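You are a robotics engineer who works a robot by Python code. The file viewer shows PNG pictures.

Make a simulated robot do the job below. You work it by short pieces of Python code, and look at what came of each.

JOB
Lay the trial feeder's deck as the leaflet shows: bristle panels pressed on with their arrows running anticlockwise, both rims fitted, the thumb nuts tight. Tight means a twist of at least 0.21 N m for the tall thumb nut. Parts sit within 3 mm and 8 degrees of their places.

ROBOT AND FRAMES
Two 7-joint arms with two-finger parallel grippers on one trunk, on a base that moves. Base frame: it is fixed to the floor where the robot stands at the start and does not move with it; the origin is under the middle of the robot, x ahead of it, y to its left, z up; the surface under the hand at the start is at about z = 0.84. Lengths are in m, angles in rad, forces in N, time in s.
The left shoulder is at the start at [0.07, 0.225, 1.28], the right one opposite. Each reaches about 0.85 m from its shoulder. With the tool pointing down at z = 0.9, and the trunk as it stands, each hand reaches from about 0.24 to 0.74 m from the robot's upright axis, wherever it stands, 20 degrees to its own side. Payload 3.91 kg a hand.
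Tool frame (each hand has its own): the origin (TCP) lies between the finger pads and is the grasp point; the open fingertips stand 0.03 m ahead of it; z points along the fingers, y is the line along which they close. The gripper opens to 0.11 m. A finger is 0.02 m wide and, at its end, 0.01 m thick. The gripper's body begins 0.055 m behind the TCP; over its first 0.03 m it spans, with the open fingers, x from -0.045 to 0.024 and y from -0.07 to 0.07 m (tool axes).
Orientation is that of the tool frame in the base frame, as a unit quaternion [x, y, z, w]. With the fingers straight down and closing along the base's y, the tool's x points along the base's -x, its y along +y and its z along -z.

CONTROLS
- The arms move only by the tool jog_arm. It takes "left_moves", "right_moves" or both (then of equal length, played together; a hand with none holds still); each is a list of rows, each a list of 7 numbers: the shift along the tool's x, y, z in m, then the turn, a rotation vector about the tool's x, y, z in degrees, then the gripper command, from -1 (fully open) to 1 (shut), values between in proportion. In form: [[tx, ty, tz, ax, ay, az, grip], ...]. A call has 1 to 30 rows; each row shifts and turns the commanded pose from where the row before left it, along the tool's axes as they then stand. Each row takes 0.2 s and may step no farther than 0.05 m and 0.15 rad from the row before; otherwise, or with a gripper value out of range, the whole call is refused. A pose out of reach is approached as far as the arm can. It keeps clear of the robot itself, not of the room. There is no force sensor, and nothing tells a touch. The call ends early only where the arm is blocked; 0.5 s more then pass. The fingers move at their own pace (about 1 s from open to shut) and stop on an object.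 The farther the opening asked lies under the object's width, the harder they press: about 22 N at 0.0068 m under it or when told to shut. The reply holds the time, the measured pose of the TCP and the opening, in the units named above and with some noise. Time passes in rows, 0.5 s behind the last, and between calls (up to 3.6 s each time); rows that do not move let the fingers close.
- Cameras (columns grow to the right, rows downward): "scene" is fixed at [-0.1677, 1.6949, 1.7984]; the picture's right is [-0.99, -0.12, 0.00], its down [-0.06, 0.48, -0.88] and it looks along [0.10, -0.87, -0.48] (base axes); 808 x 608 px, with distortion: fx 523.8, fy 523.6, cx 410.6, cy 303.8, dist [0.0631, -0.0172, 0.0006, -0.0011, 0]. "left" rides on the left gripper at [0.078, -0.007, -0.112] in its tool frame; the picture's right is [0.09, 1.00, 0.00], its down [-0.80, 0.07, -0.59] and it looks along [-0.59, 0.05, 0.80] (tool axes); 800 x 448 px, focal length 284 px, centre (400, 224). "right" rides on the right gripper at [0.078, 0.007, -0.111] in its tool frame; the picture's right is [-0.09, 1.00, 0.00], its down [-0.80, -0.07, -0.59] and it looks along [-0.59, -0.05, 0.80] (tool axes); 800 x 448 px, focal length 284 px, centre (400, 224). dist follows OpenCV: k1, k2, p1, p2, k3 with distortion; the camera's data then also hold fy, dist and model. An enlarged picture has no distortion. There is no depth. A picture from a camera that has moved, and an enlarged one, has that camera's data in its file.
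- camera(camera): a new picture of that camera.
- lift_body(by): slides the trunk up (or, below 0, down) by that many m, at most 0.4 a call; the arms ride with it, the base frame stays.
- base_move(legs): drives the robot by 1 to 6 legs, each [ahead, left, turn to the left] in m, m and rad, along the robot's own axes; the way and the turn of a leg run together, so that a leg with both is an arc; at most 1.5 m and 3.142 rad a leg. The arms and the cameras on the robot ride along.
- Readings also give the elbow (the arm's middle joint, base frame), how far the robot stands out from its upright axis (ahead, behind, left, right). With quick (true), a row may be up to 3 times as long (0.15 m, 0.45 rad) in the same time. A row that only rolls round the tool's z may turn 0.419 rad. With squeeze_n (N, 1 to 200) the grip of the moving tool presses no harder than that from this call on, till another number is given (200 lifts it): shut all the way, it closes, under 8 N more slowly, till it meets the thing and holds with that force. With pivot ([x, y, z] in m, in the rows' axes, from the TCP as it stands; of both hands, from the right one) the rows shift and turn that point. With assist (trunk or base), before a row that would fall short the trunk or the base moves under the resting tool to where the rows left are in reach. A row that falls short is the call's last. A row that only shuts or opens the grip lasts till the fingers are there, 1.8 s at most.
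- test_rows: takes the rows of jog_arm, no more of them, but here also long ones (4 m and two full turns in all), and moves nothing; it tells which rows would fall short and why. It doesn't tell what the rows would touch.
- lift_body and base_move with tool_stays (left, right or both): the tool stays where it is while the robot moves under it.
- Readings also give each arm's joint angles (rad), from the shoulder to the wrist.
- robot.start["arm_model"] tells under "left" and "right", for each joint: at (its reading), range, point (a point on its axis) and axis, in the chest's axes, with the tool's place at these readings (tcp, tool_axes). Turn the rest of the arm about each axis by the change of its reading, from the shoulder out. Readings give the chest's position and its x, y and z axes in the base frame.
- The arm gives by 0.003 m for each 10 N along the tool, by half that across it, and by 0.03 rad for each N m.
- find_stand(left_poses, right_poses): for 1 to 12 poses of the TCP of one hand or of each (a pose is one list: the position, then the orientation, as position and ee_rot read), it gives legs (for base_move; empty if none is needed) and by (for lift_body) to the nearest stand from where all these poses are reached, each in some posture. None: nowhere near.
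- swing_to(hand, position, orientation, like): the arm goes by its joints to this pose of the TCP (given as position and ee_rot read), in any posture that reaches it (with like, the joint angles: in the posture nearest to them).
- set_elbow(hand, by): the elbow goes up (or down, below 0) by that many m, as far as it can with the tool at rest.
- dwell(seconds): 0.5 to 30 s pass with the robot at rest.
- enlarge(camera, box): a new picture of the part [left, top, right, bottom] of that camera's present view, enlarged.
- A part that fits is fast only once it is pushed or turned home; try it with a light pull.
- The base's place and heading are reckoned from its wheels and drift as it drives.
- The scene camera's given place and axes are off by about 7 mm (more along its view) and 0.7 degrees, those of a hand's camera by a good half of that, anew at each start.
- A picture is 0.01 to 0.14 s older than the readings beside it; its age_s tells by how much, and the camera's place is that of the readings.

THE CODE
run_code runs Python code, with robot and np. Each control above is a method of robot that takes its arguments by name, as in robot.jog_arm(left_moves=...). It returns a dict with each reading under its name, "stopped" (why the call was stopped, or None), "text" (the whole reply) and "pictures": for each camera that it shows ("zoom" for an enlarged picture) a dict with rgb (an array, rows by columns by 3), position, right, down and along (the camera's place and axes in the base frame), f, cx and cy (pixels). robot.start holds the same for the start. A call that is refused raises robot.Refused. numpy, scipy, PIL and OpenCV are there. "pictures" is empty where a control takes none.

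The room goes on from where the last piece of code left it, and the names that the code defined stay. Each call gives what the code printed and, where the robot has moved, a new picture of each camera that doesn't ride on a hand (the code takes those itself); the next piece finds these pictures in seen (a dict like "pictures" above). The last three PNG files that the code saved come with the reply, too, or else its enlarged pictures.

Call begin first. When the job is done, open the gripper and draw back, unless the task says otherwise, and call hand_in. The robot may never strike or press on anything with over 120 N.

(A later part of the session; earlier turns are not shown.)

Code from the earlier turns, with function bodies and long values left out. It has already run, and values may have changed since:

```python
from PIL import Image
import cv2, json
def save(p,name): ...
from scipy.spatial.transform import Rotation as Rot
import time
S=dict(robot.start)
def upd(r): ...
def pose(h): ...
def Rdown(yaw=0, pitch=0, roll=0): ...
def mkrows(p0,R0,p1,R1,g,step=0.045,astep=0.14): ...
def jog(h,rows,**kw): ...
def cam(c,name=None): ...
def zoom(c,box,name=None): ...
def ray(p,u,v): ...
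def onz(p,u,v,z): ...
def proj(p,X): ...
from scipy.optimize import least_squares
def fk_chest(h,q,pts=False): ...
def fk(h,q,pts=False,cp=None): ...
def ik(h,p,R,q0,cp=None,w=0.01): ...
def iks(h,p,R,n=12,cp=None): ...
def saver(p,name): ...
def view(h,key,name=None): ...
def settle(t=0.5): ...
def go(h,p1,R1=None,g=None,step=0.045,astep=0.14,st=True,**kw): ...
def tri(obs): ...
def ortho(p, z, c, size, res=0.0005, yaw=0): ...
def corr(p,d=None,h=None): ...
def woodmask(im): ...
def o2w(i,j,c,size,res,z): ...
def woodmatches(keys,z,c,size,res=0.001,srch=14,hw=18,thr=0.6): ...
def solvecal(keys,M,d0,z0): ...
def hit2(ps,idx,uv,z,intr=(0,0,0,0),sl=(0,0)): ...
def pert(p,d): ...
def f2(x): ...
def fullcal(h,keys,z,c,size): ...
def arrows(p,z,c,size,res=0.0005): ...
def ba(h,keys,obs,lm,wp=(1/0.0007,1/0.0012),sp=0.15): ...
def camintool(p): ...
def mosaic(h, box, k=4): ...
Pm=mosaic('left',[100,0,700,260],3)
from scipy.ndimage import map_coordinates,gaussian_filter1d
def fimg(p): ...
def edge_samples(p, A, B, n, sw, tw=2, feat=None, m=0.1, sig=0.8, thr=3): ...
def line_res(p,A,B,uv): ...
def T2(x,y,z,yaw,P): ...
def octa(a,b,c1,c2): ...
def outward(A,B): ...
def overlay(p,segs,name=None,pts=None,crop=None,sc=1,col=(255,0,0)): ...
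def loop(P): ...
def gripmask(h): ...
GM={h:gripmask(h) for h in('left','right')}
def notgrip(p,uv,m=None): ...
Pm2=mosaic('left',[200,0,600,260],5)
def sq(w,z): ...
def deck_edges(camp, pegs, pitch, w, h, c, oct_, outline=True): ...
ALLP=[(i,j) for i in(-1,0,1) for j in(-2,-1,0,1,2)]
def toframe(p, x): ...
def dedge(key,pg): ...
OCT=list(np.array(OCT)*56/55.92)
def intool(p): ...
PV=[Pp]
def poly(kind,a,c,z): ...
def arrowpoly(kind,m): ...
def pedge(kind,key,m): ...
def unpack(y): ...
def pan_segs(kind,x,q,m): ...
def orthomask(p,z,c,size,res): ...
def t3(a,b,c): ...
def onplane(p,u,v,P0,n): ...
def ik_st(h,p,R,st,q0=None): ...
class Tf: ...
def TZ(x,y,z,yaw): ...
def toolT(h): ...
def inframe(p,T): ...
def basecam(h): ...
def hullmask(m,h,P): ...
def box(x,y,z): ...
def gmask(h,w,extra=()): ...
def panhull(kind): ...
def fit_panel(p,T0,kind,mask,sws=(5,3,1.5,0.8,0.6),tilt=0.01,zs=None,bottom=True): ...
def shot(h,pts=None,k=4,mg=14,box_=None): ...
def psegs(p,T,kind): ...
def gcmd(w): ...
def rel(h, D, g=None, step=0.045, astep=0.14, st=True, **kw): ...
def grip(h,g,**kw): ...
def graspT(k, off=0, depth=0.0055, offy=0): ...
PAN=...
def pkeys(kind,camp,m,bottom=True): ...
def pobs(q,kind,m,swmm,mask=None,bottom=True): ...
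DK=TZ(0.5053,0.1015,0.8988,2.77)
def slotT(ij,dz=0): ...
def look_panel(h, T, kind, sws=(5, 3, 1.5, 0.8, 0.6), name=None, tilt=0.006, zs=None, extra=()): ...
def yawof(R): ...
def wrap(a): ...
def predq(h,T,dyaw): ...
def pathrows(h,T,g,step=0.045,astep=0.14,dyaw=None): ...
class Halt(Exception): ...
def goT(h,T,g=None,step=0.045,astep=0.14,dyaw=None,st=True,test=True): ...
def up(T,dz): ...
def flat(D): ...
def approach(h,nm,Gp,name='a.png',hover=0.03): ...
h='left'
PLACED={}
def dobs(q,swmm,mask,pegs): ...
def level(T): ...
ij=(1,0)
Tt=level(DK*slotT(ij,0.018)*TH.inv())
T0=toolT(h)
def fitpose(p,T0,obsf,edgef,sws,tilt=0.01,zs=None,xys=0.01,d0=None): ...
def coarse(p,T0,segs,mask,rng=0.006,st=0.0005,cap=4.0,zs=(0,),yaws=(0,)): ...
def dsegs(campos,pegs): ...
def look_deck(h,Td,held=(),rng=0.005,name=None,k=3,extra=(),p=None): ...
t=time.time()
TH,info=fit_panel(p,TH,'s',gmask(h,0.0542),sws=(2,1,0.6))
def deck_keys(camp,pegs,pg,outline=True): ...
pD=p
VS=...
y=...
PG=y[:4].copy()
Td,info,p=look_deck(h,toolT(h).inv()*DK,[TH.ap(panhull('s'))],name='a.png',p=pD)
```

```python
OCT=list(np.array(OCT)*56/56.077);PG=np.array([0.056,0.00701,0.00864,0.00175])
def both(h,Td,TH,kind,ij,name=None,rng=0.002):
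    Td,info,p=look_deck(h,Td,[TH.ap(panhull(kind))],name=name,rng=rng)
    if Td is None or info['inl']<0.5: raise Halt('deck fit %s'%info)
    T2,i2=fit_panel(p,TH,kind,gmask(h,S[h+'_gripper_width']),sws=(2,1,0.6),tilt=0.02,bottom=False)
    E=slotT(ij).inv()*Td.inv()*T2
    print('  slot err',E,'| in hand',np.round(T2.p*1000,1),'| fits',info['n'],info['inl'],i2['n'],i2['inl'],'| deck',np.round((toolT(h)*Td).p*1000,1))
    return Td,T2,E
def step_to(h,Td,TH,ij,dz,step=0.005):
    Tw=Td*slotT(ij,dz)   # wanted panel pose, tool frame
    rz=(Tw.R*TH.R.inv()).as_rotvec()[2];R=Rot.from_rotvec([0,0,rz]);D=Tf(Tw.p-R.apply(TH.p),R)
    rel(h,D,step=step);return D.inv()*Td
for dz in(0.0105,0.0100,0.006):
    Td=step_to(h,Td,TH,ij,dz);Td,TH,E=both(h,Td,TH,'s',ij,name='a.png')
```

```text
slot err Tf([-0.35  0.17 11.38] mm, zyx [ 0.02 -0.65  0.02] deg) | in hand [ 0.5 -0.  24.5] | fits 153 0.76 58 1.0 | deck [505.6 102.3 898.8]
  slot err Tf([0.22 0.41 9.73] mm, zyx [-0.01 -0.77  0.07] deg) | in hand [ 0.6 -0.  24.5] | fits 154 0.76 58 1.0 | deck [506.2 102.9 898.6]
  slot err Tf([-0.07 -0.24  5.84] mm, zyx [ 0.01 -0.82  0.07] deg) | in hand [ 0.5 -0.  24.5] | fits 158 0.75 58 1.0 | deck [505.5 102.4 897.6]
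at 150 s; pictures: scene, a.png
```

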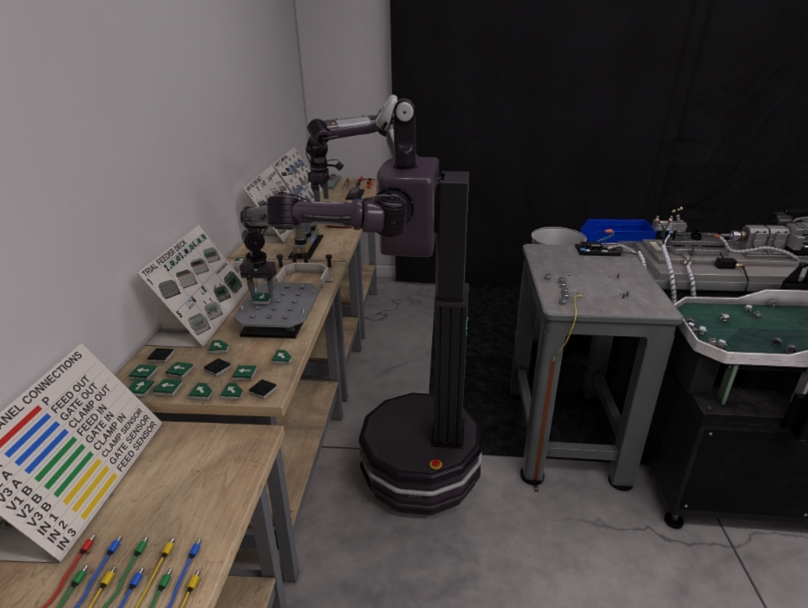

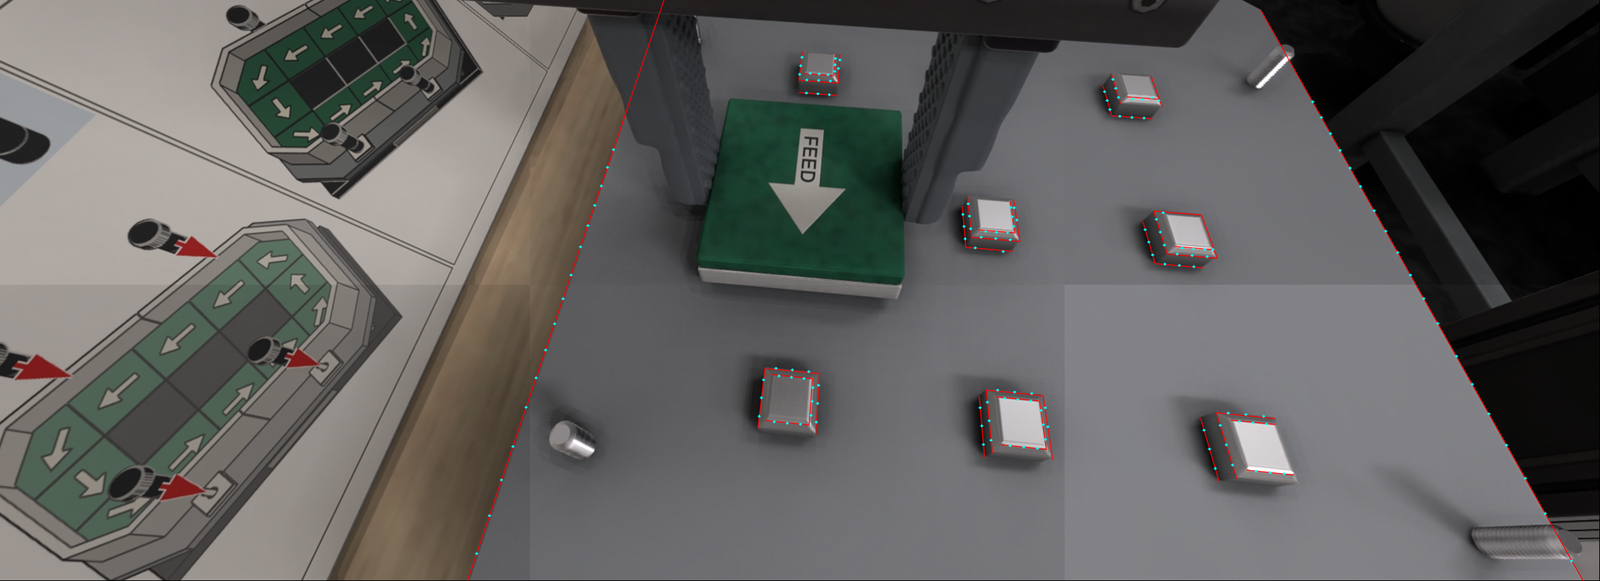

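```python
for i in range(5):
    D=TZ(0,0,0.002,0);rel(h,D);Td,TH,E=both(h,Td,TH,'s',ij,name='a.png');print(S['left_position'])
```

```text
slot err Tf([ 0.37 -0.37  4.41] mm, zyx [-0.   -0.79  0.2 ] deg) | in hand [ 0.5 -0.  24.5] | fits 150 0.77 58 1.0 | deck [505.9 102.5 898.4]
[0.5623, 0.1052, 0.9434]
  slot err Tf([0.28 0.08 3.08] mm, zyx [ 0.02 -0.91 -0.12] deg) | in hand [ 0.6 -0.  24.5] | fits 151 0.75 58 1.0 | deck [504.7 103.4 899.4]
[0.5605, 0.1059, 0.943]
  slot err Tf([0.29 0.08 3.09] mm, zyx [ 0.01 -0.89 -0.09] deg) | in hand [ 0.6 -0.  24.5] | fits 153 0.74 58 1.0 | deck [504.7 103.4 899.4]
[0.5605, 0.1059, 0.943]
  slot err Tf([0.28 0.09 3.06] mm, zyx [ 0.04 -0.88 -0.15] deg) | in hand [ 0.6 -0.  24.5] | fits 152 0.74 58 1.0 | deck [504.7 103.4 899.4]
[0.5605, 0.1059, 0.943]
  slot err Tf([0.25 0.09 3.01] mm, zyx [ 0.05 -0.87 -0.14] deg) | in hand [ 0.5 -0.  24.5] | fits 152 0.73 58 1.0 | deck [504.7 103.4 899.3]
[0.5605, 0.1059, 0.9429]
at 155 s; pictures: scene, a.png
```

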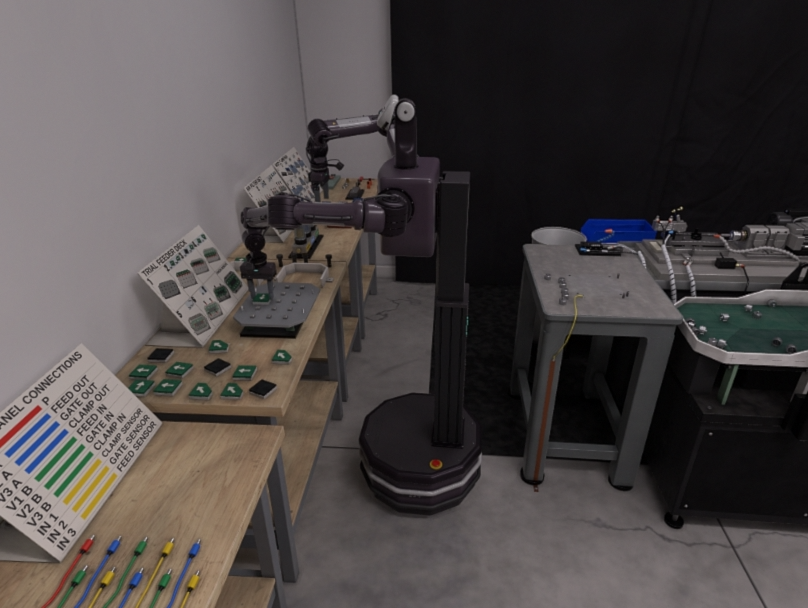

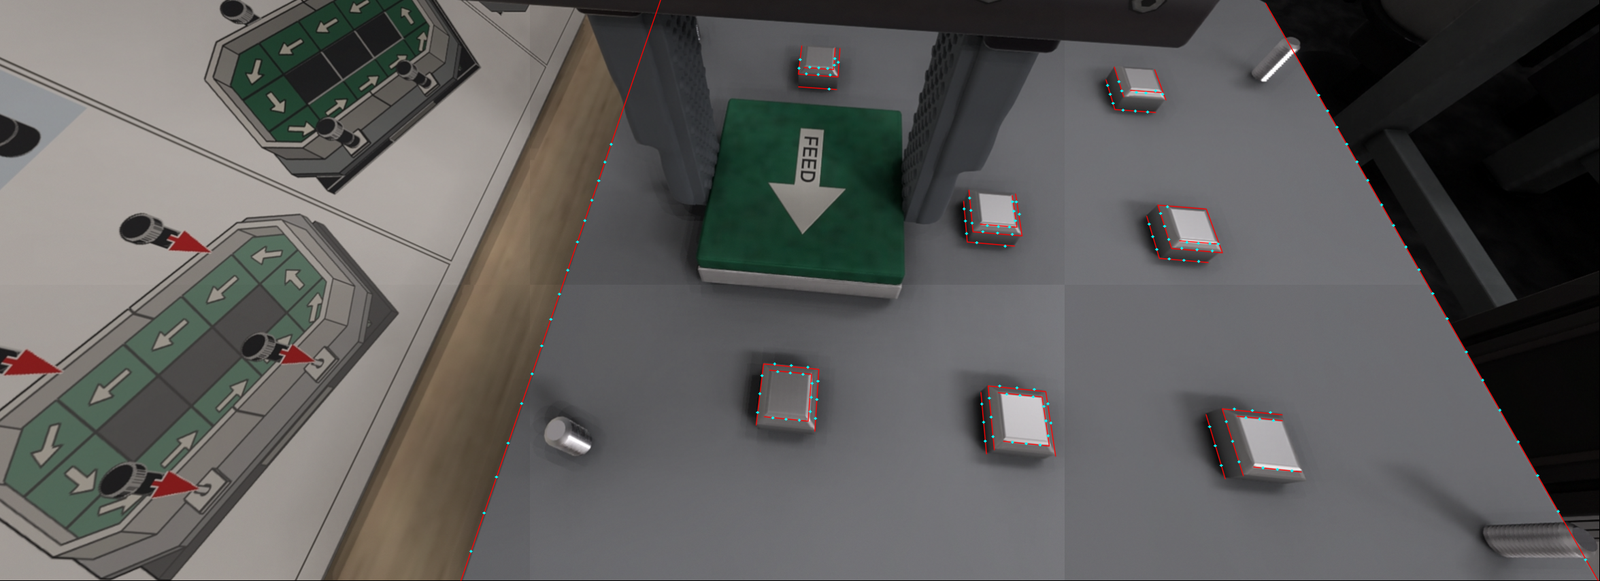

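```python
for i in range(3):
    D=TZ(0,0,0.002,0);r=rel(h,D);Td,TH,E=both(h,Td,TH,'s',ij,name='a.png');print(S['left_position'],r['stopped'])
    if E.p[2]<0.0015 or TH.p[2]<0.0235: break
z=zoom('scene',[240,275,290,315],'b.png')
```

```text
slot err Tf([0.26 0.09 3.05] mm, zyx [ 0.03 -0.91 -0.13] deg) | in hand [ 0.6 -0.  24.5] | fits 153 0.75 58 1.0 | deck [504.7 103.4 899.4]
[0.5605, 0.1059, 0.9429] None
  slot err Tf([0.28 0.08 3.07] mm, zyx [ 0.04 -0.91 -0.13] deg) | in hand [ 0.6 -0.  24.4] | fits 153 0.75 58 1.0 | deck [504.7 103.4 899.3]
[0.5605, 0.1059, 0.9429] None
  slot err Tf([-1.38  0.09  3.18] mm, zyx [ 0.03 -0.95 -0.16] deg) | in hand [ 0.7 -0.  23.8] | fits 152 0.76 56 1.0 | deck [504.9 103.4 897.5]
[0.5609, 0.1042, 0.9405] None
at 158 s; pictures: scene, a.png, b.png
```

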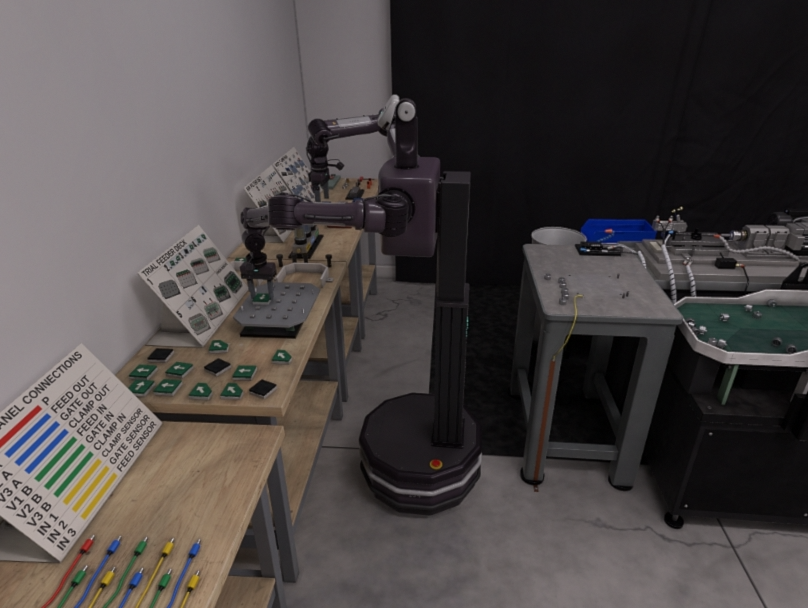

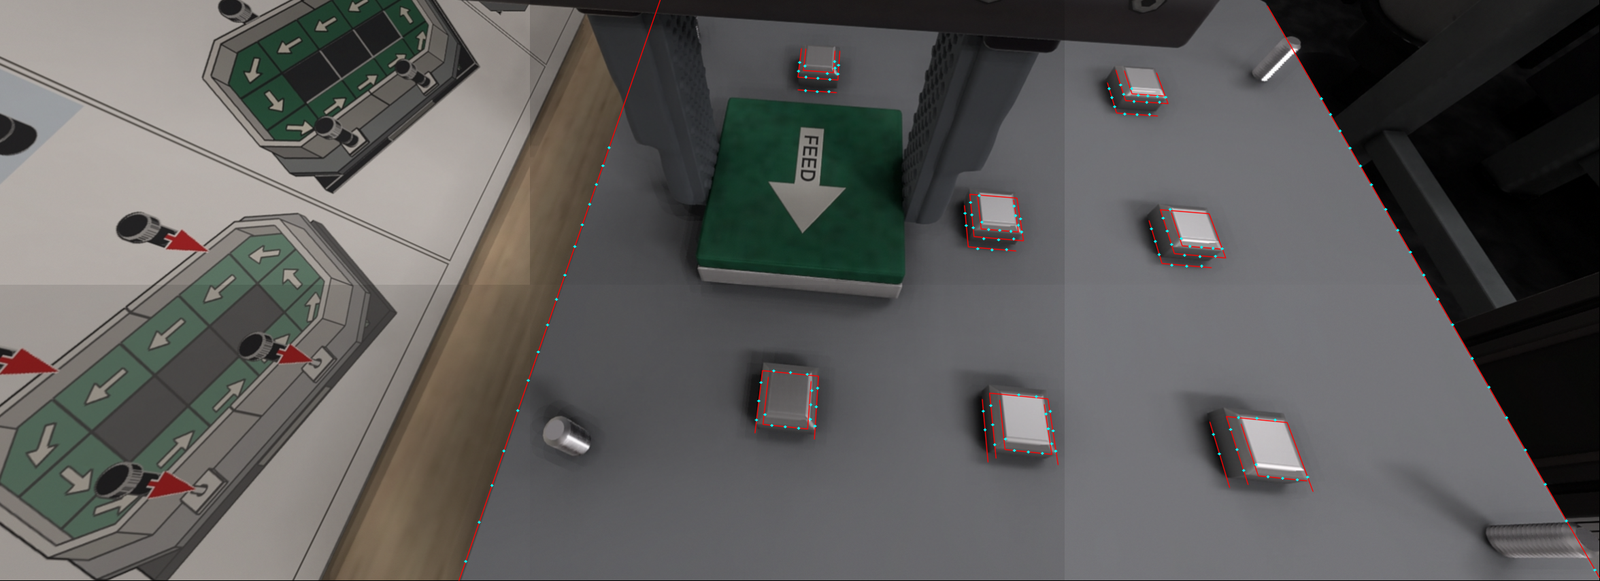

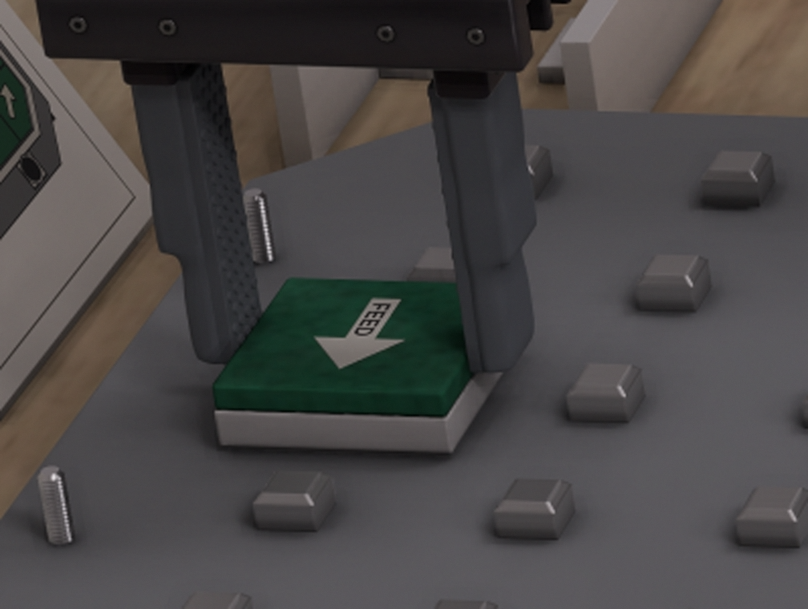

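```python
TdOK=Td
def look_deck(h,Td,held=(),rng=0.005,name=None,k=3,extra=(),p=None):
    if p is None: p=shot(h,k=k,box_=[6,0,790,285])
    ex=list(held)+[(Td*T).ap(panhull(kd)) for kd,T in PLACED.values()]+[Td.ap(P) for P in extra]
    m=gmask(h,S[h+'_gripper_width'],ex);pegs=[ij for ij in ALLP if ij not in PLACED]
    sc,d0=coarse(p,Td,dsegs(Td.inv().ap(p['position']),pegs),m,rng,zs=(-0.002,-0.001,0,0.001,0.002),yaws=(-0.01,-0.005,0,0.005,0.01))
    C=[]
    for dx,dy in((0,0),(0.0016,0),(-0.0016,0),(0,0.0016),(0,-0.0016)):
        T1,info=fitpose(p,Td,lambda q,sw:dobs(q,sw,m,pegs),lambda k:dedge(k,PG),(1.0,0.6,0.5),tilt=0.006,d0=d0+[dx,dy,0,0,0,0],xys=0.002)
        if T1 is not None: C.append((coarse(p,T1,dsegs(T1.inv().ap(p['position']),pegs),m,0,cap=3)[0],T1,info))
    C.sort(key=lambda c:-c[0]);_,T1,info=C[0]
    info['alt']=[(round(float(c[0]),2),round(float(np.linalg.norm(c[1].p-T1.p)*1000),1)) for c in C]
    if name and T1 is not None:
        q=inframe(p,T1);ob=dobs(q,0.6,m,pegs);segs=[]
        for k_,e in ob:
            A,B=dedge(k_,PG);n=8 if k_[0]=='o' else 1
            for i in range(n):
                a=A+(B-A)*i/n;b=A+(B-A)*(i+1)/n
                if min((a-q['position'])@q['along'],(b-q['position'])@q['along'])>0.02: segs.append((a,b))
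        im=overlay(q,segs,pts=np.concatenate([e for _,e in ob]));Image.fromarray(im[::-1,::-1]).resize((1600,int(im.shape[0]*1600/im.shape[1])),Image.LANCZOS).save(name)
    return T1,info,p
Td,info,p=look_deck(h,Td,[TH.ap(panhull('s'))],rng=0.003);print(info)
for d in(0.008,0.003,0.002,0.002):
    r=rel(h,TZ(0,0,-d,0),step=0.004);Td,TH,E=both(h,Td,TH,'s',ij,name='a.png',rng=0.003);print(S['left_position'],r['stopped'])
z=zoom('scene',[240,275,290,315],'b.png')
```

```text
{'n': 151, 'inl': 0.75, 'med': 0.24, 'sd': array([0.02, 0.03, 0.03, 0.53, 0.29, 0.35]), 'alt': [(2.54, 0.0), (2.51, 1.7), (2.34, 2.3), (1.81, 2.5), (1.49, 2.6)]}
  slot err Tf([0.31 0.08 3.13] mm, zyx [ 0.01 -0.95 -0.13] deg) | in hand [ 0.6 -0.  23.8] | fits 152 0.74 56 1.0 | deck [505.  101.7 897.5]
[0.5609, 0.1042, 0.9405] None
  slot err Tf([0.31 0.08 3.14] mm, zyx [-0.   -0.96 -0.12] deg) | in hand [ 0.6 -0.  23.8] | fits 151 0.75 56 1.0 | deck [505.  101.7 897.5]
[0.5609, 0.1042, 0.9405] None
  slot err Tf([0.31 0.09 3.13] mm, zyx [-0.   -0.95 -0.11] deg) | in hand [ 0.6 -0.  23.8] | fits 152 0.74 56 1.0 | deck [505.  101.7 897.5]
[0.5609, 0.1042, 0.9405] None
  slot err Tf([0.3  0.08 3.12] mm, zyx [ 0.   -0.92 -0.12] deg) | in hand [ 0.6 -0.  23.8] | fits 151 0.75 56 1.0 | deck [505.  101.7 897.5]
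[0.5609, 0.1042, 0.9405] None
at 162 s; pictures: scene, a.png, b.png
```

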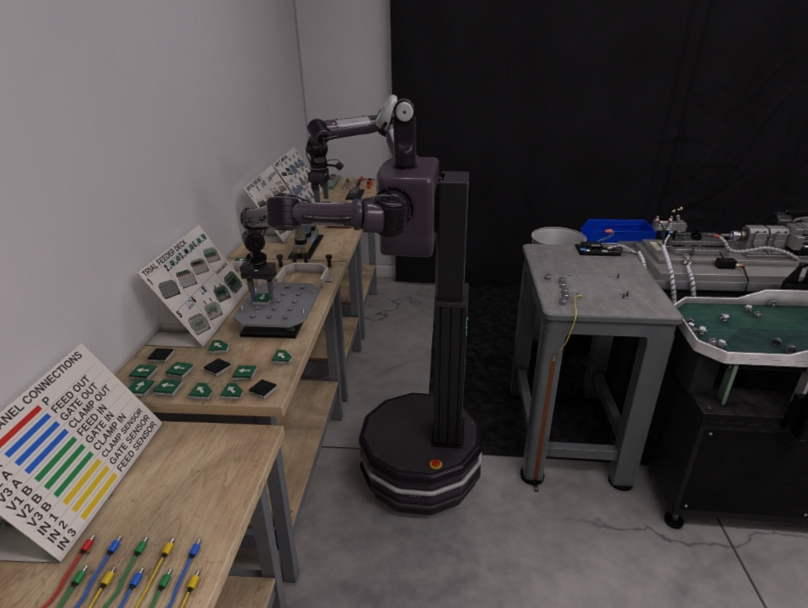

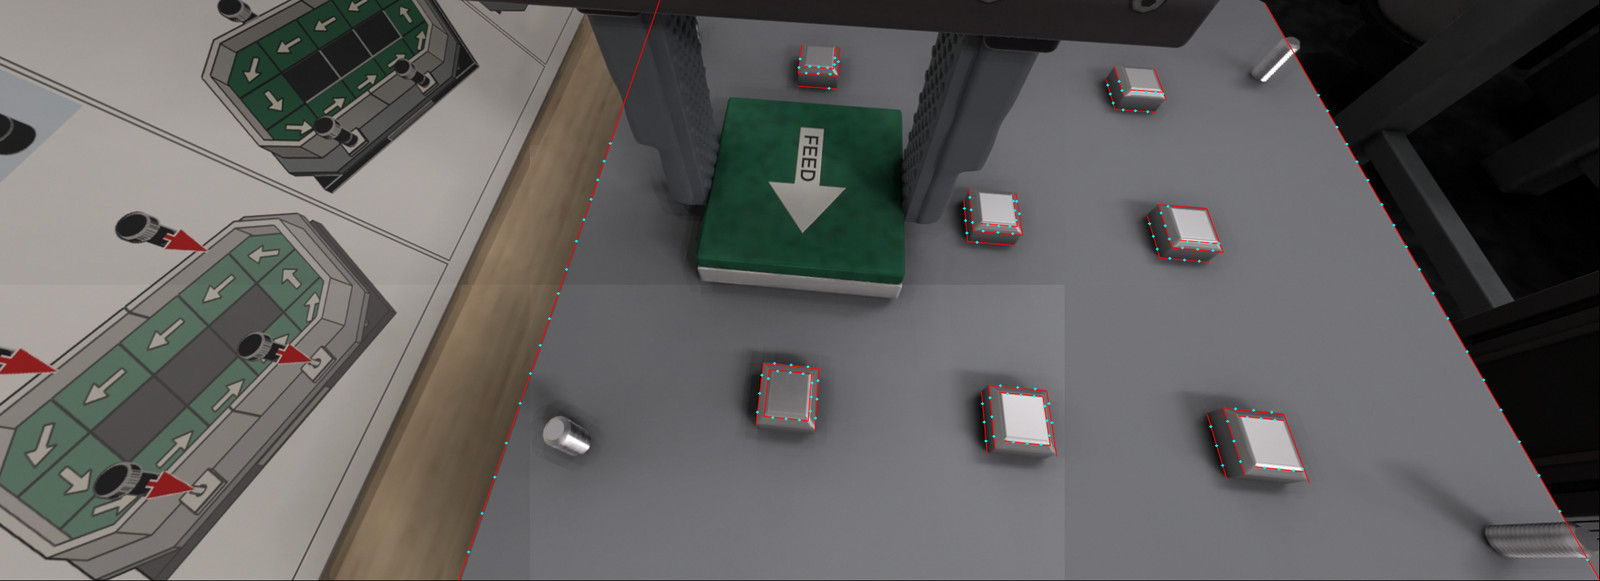

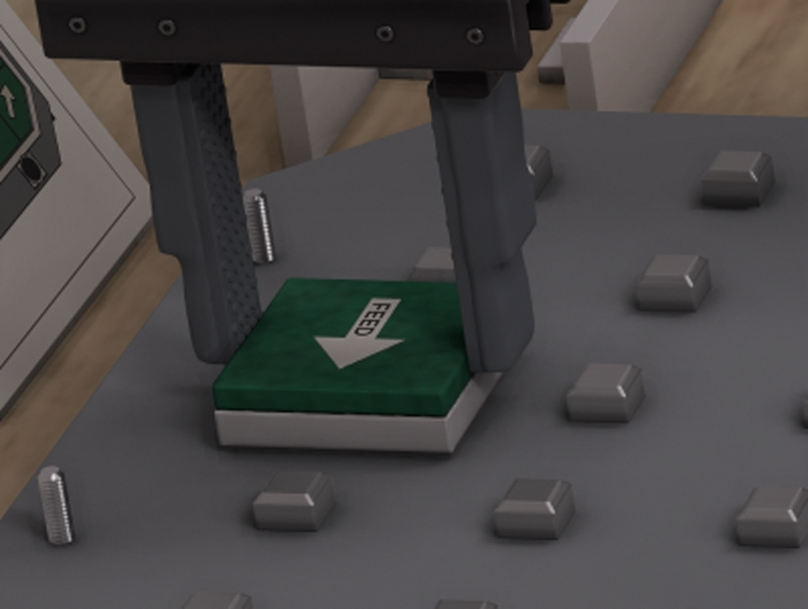

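```python
print(grip(h,gcmd(0.066)))
Td,TH2,E=both(h,Td,TH,'s',ij,name='a.png',rng=0.003);print(S['left_position'],TH2)
z=zoom('scene',[240,275,290,315],'b.png')
```

```text
0.0661
  slot err Tf([0.35 0.08 3.26] mm, zyx [ 0.05 -1.03 -0.3 ] deg) | in hand [ 0.5 -0.6 25.6] | fits 147 0.75 76 1.0 | deck [505.8 102.2 897.2]
[0.5622, 0.1048, 0.9422] Tf([ 0.46 -0.57 25.62] mm, zyx [ -0.13   0.69 179.53] deg)
at 163 s; pictures: scene, a.png, b.png
```

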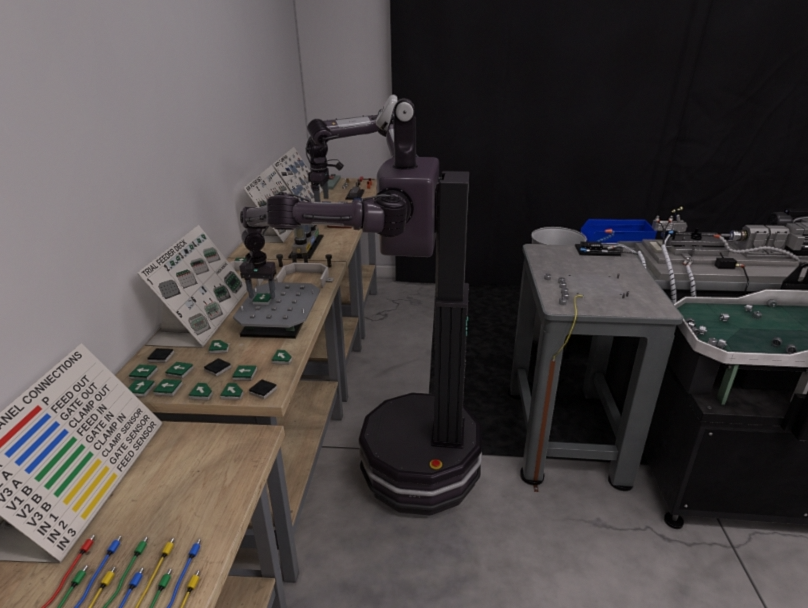

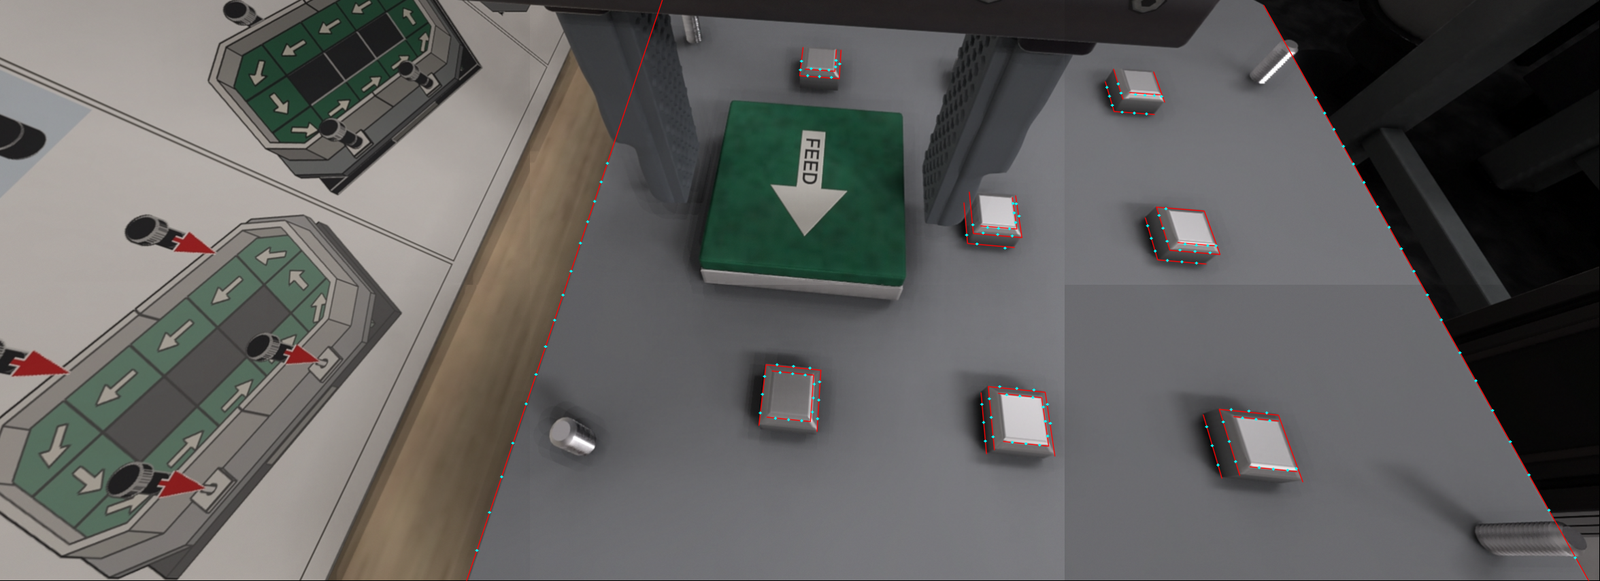

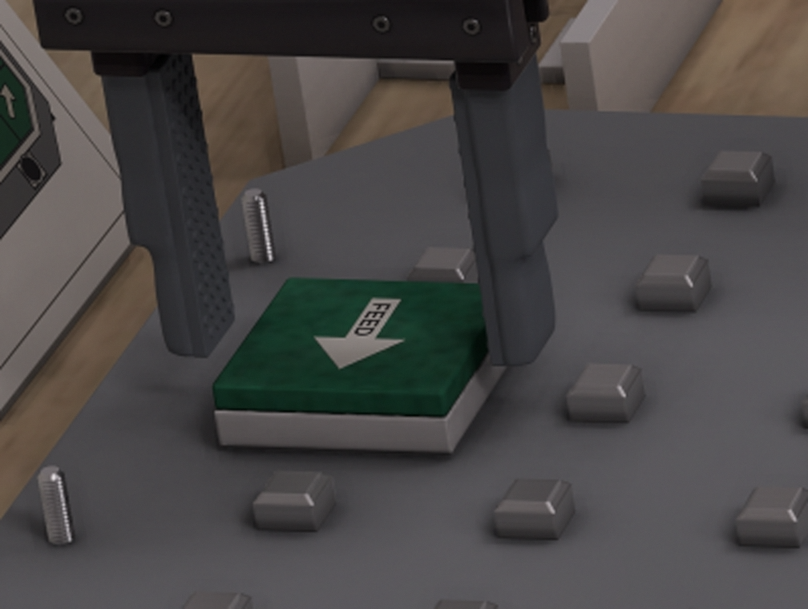

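```python
rel(h,TZ(0,0,-0.03,0),step=0.01)
# camera poses from the panels themselves, then the wood's height by correlation
PQ=[]
for p in PV:
    T,info=fit_panel(p,PAN['S1'][1],'s',GM['left'],tilt=0.003);PQ.append(inframe(p,T));print(T,info)
for a,b in((0,1),(0,2),(1,2),(0,3),(2,3)):
    sc=[];zs=np.arange(-0.022,-0.012,0.0005)
    for z in zs:
        I=[ortho(PQ[k],z,(0,0),(0.2,0.2),0.0005) for k in(a,b)]
        m=cv2.erode(woodmask(I[0])&woodmask(I[1]),np.ones((31,31),np.uint8),borderValue=0)>0
        hp=[]
        for im in I:
            g=np.log(im.astype(np.float32).sum(2)+10);hp.append((cv2.GaussianBlur(g,(0,0),1.0)-cv2.GaussianBlur(g,(0,0),4))[m])
        sc.append(np.corrcoef(*hp)[0,1] if m.sum()>100 else 0)
    print(a,b,zs[np.argmax(sc)],np.round(max(sc),2),m.sum())
```

```text
Tf([489.89 462.1  859.52] mm, zyx [4.04 0.12 0.11] deg) {'n': 89, 'inl': 0.85, 'med': 0.28, 'sd': array([0.05, 0.03, 0.15, 2.81, 2.32, 1.5 ])}
Tf([489.86 462.41 858.44] mm, zyx [4.01 0.04 0.16] deg) {'n': 87, 'inl': 0.76, 'med': 0.37, 'sd': array([0.04, 0.1 , 0.24, 2.99, 2.79, 1.96])}
Tf([491.3  462.53 860.7 ] mm, zyx [ 4.11 -0.54  0.01] deg) {'n': 89, 'inl': 0.85, 'med': 0.17, 'sd': array([0.06, 0.02, 0.15, 2.57, 3.83, 1.18])}
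Tf([491.57 462.1  858.21] mm, zyx [ 3.93 -0.01 -0.25] deg) {'n': 69, 'inl': 1.0, 'med': 0.14, 'sd': array([0.1 , 0.17, 0.33, 3.3 , 2.4 , 1.64])}
0 1 -0.018499999999999996 0.95 28185
0 2 -0.017999999999999995 0.9 26189
1 2 -0.017499999999999995 0.88 21861
0 3 -0.018999999999999996 0.92 15013
2 3 -0.017999999999999995 0.84 9199
at 165 s; pictures: scene
```

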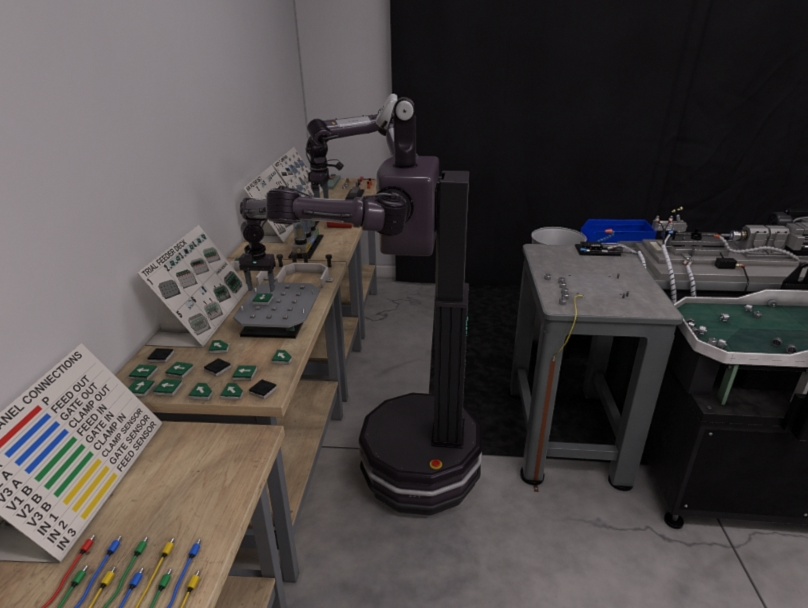

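```python
HP=0.0186
z0=zoom('scene',[245,288,280,314])
Td=TZ(0,0,-0.03,0).inv()*Td
Td,info,p=look_deck(h,Td,[(Td*slotT(ij)).ap(panhull('s'))],rng=0.003);print(info)
Tp,i2=fit_panel(p,Td*slotT(ij),'s',gmask(h,0.066),sws=(2,1,0.6),bottom=False);print('before',slotT(ij).inv()*Td.inv()*Tp,Tp)
grip(h,1.0)
gap=Tp.p[2]-0.03
rel(h,TZ(Tp.p[0],Tp.p[1],gap-0.002,0),step=0.01);a=np.array(S['left_position'])
r=rel(h,TZ(0,0,0.002+0.0165,0),step=0.004);print(r['stopped'],a,S['left_position'])
z1=zoom('scene',[245,288,280,314],'a.png')
rel(h,TZ(0,0,-0.0165-gap,0),step=0.01);grip(h,gcmd(0.066))
z2=zoom('scene',[245,288,280,314])
Td,info,p=look_deck(h,Td,[(Td*slotT(ij)).ap(panhull('s'))],rng=0.003);print(info)
Tp,i2=fit_panel(p,Td*slotT(ij),'s',gmask(h,0.066),sws=(2,1,0.6),bottom=False);print('after',slotT(ij).inv()*Td.inv()*Tp,Tp)
Image.fromarray(np.hstack([z0['rgb'],z2['rgb'],np.clip(128+3*(z2['rgb'].astype(int)-z0['rgb']),0,255).astype(np.uint8)])).resize((1800,452)).save('b.png')
```

```text
{'n': 154, 'inl': 0.74, 'med': 0.34, 'sd': array([0.03, 0.04, 0.04, 0.68, 0.43, 0.42]), 'alt': [(2.6, 0.0), (2.52, 1.7), (2.21, 1.6), (1.95, 2.3), (1.92, 1.9)]}
before Tf([0.47 0.07 1.15] mm, zyx [-0.03 -1.33 -0.18] deg) Tf([ 0.62  0.8  54.29] mm, zyx [ -0.03   1.03 179.65] deg)
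None [0.5619 0.1056 0.951 ] [0.5622, 0.1054, 0.9461]
{'n': 149, 'inl': 0.77, 'med': 0.34, 'sd': array([0.03, 0.04, 0.05, 0.7 , 0.43, 0.44]), 'alt': [(2.6, 0.0), (2.53, 1.7), (2.25, 1.5), (1.93, 1.7), (1.87, 2.2)]}
after Tf([0.45 0.06 1.04] mm, zyx [-0.08 -1.25 -0.1 ] deg) Tf([-0.38 -0.47 55.32] mm, zyx [ -0.07   0.82 179.7 ] deg)
at 174 s; pictures: scene, a.png, b.png
```

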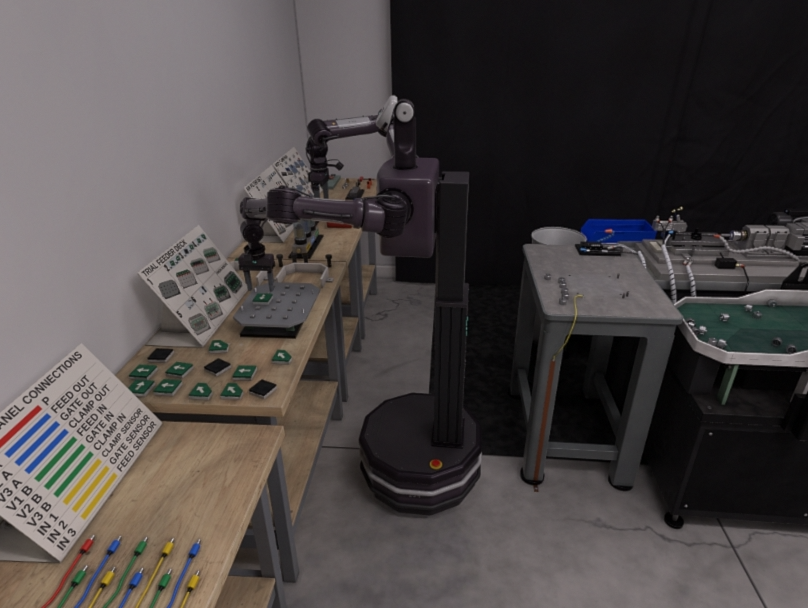

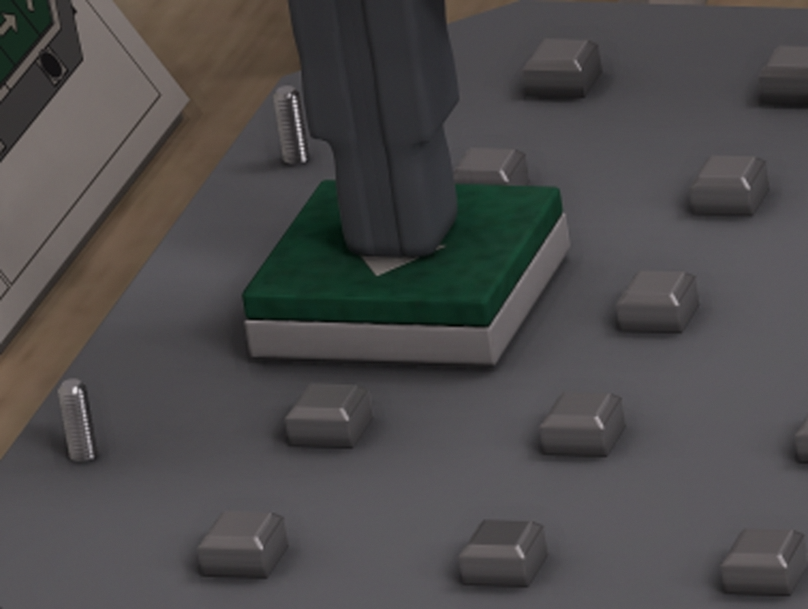

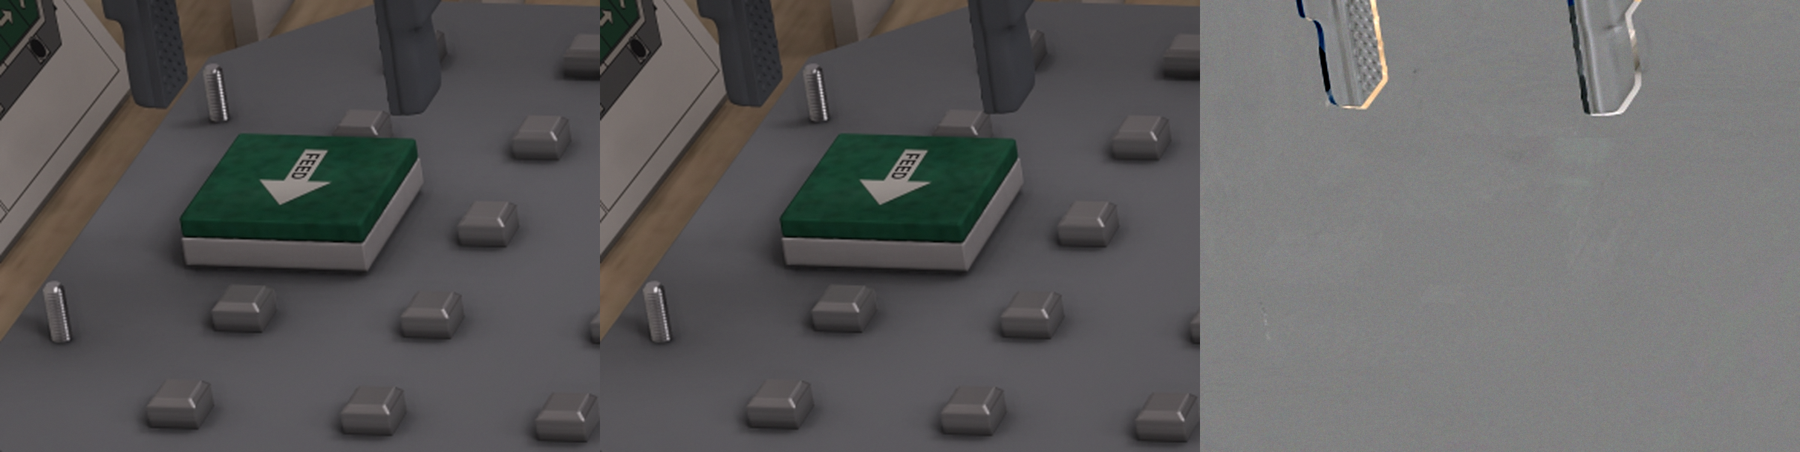

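```python
PLACED[(1,0)]=('s',slotT((1,0)));del PAN['S2']
def rise(h,z,step=0.03):
    T0=toolT(h)
    if T0.p[2]<z-0.002: goT(h,level(Tf([*T0.p[:2],z],T0.R)),step=step)
def pick(h,nm,k,off=0,depth=0.0055,zt=1.0,w=0.070,name='a.png'):
    kind,T=PAN[nm];Gp=graspT(k,off,depth);Tg=T*Gp
    rise(h,zt);goT(h,Tf([*Tg.p[:2],zt],Tg.R),g=gcmd(w));goT(h,up(Tg,0.032),step=0.03);print(' q',S[h+'_joint angles'])
    Tp=approach(h,nm,Gp,name)
    E=Tp*Gp
    if np.linalg.norm(E.p)>0.0025: raise Halt('off %s'%E)
    if abs(E.p[2])>0.0005 or abs(E.p[0])>0.0015: rel(h,TZ(*E.p,0));Tp=TZ(*E.p,0).inv()*Tp
    wd=grip(h,1.0)
    if not 0.052<wd<0.0565: raise Halt('width %s'%wd)
    rel(h,TZ(0,0,-0.03,0),step=0.01)
    TH,info,p=look_panel(h,Tp,kind,sws=(3,1.5,0.8,0.6),name=name);print(' in hand',TH,info,S[h+'_gripper_width'])
    if TH is None or info['inl']<0.6 or np.linalg.norm((TH*Gp).p)>0.003: raise Halt('in hand')
    del PAN[nm];return kind,TH
kind,TH=pick(h,'S1',180)
rise(h,1.0);goT(h,Tf([0.5,0.35,1.05],Rdown(-63.4)))
for pt in(-27,-45,-60):
    print(pt,robot.test_rows(left_moves=pathrows(h,Tf([0.5,0.37,1.05],Rdown(-63.4,pt)),1))['text'])
```

```text
q [1.747, 1.101, -2.187, 1.382, -1.127, 0.155, -1.213]
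 seen Tf([489.7  462.09 859.7 ] mm, zyx [ 4.15 -0.94 -0.11] deg) {'n': 89, 'inl': 1.0, 'med': 0.27, 'sd': array([0.05, 0.02, 0.12, 3.91, 3.26, 1.45])}
 step Tf([ 0.79  0.1  10.49] mm, zyx [0.15 0.   0.  ] deg)
 left over Tf([ 0.1  -0.19  0.96] mm, zyx [0.16 0.77 0.01] deg) {'n': 89, 'inl': 1.0, 'med': 0.26, 'sd': array([0.04, 0.02, 0.08, 2.85, 1.93, 1.22])}
 in hand Tf([-0.65  0.04 24.6 ] mm, zyx [   0.01    0.76 -179.93] deg) {'n': 71, 'inl': 0.97, 'med': 0.2, 'sd': array([0.05, 0.02, 0.12, 3.14, 2.56, 1.51])} 0.0539
-27 every row is in reach
-45 left hand would fall short: row 5, 6 (row 5: joint 3, 5 at its end (1 is at the shoulder); short by 0.003 m and 0.122 rad; the last pose is in reach with the trunk moved by -0.4 m; with assist the robot looks for a place from which the rows are in reach)
-60 left hand would fall short: row 5, 6, 7, 8 (row 5: joint 3, 5 at its end (1 is at the shoulder); short by 0.003 m and 0.122 rad; the last pose is in reach with the trunk moved by -0.55 m; with assist the robot looks for a place from which the rows are in reach)
at 193 s; pictures: scene, a.png
```

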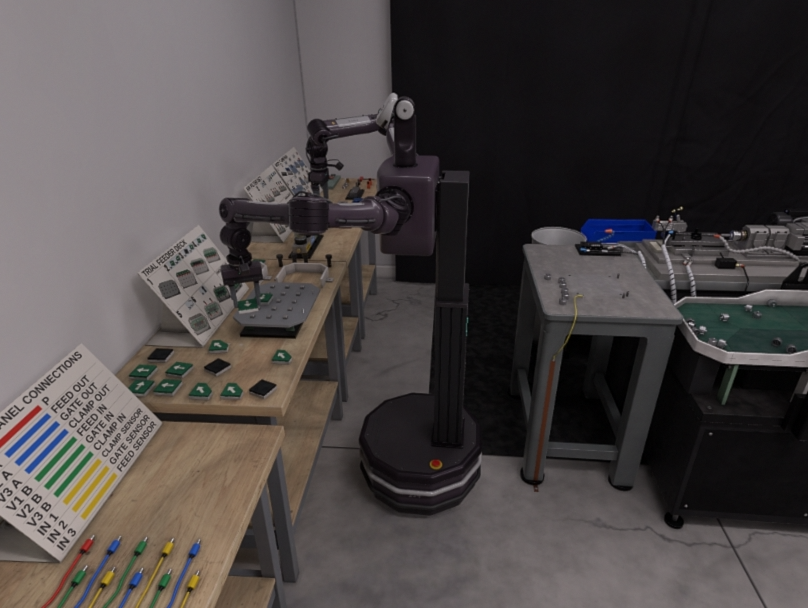

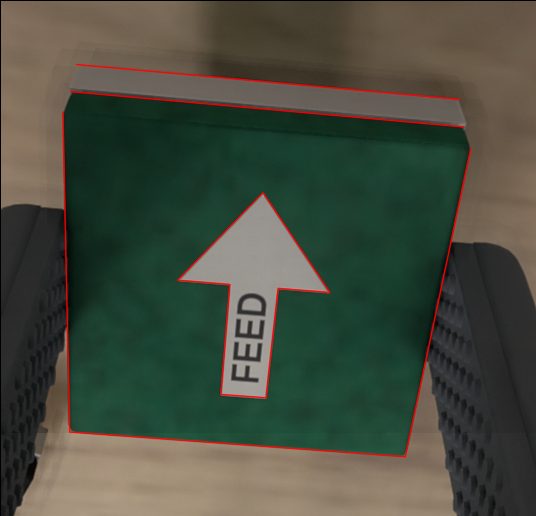

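```python
SC=dict(position=np.array([-0.1677,1.6949,1.7984]),right=np.array([-0.9932,-0.1167,0]),down=np.array([-0.0563,0.479,-0.876]),along=np.array([0.1023,-0.87,-0.4823]),f=523.8,cx=410.6,cy=303.8)
def szoom(X,w=36,name=None):
    u,v=proj(SC,np.array(X));return zoom('scene',[u-w/2,v-w*0.376,u+w/2,v+w*0.376],name)
goT(h,Tf([0.5,0.37,1.05],Rdown(-63.4,-27)))
z=szoom((toolT(h)*TH).p,44,'a.png');print(z['f'],np.linalg.norm((toolT(h)*TH).p-SC['position']))
try:
    goT(h,Tf([0.5,0.37,1.05],Rdown(-63.4,-33)))
    z=szoom((toolT(h)*TH).p,44,'b.png')
except Halt as e: print(e)
```

```text
8451.4 1.6611105784202456
goT Tf([ 1.86 -0.58  0.28] mm, zyx [0.07 2.47 0.21] deg) None [2.115, 0.456, -2.546, 1.468, -1.471, 0.387, 1.159]
at 196 s; pictures: scene, a.png
```

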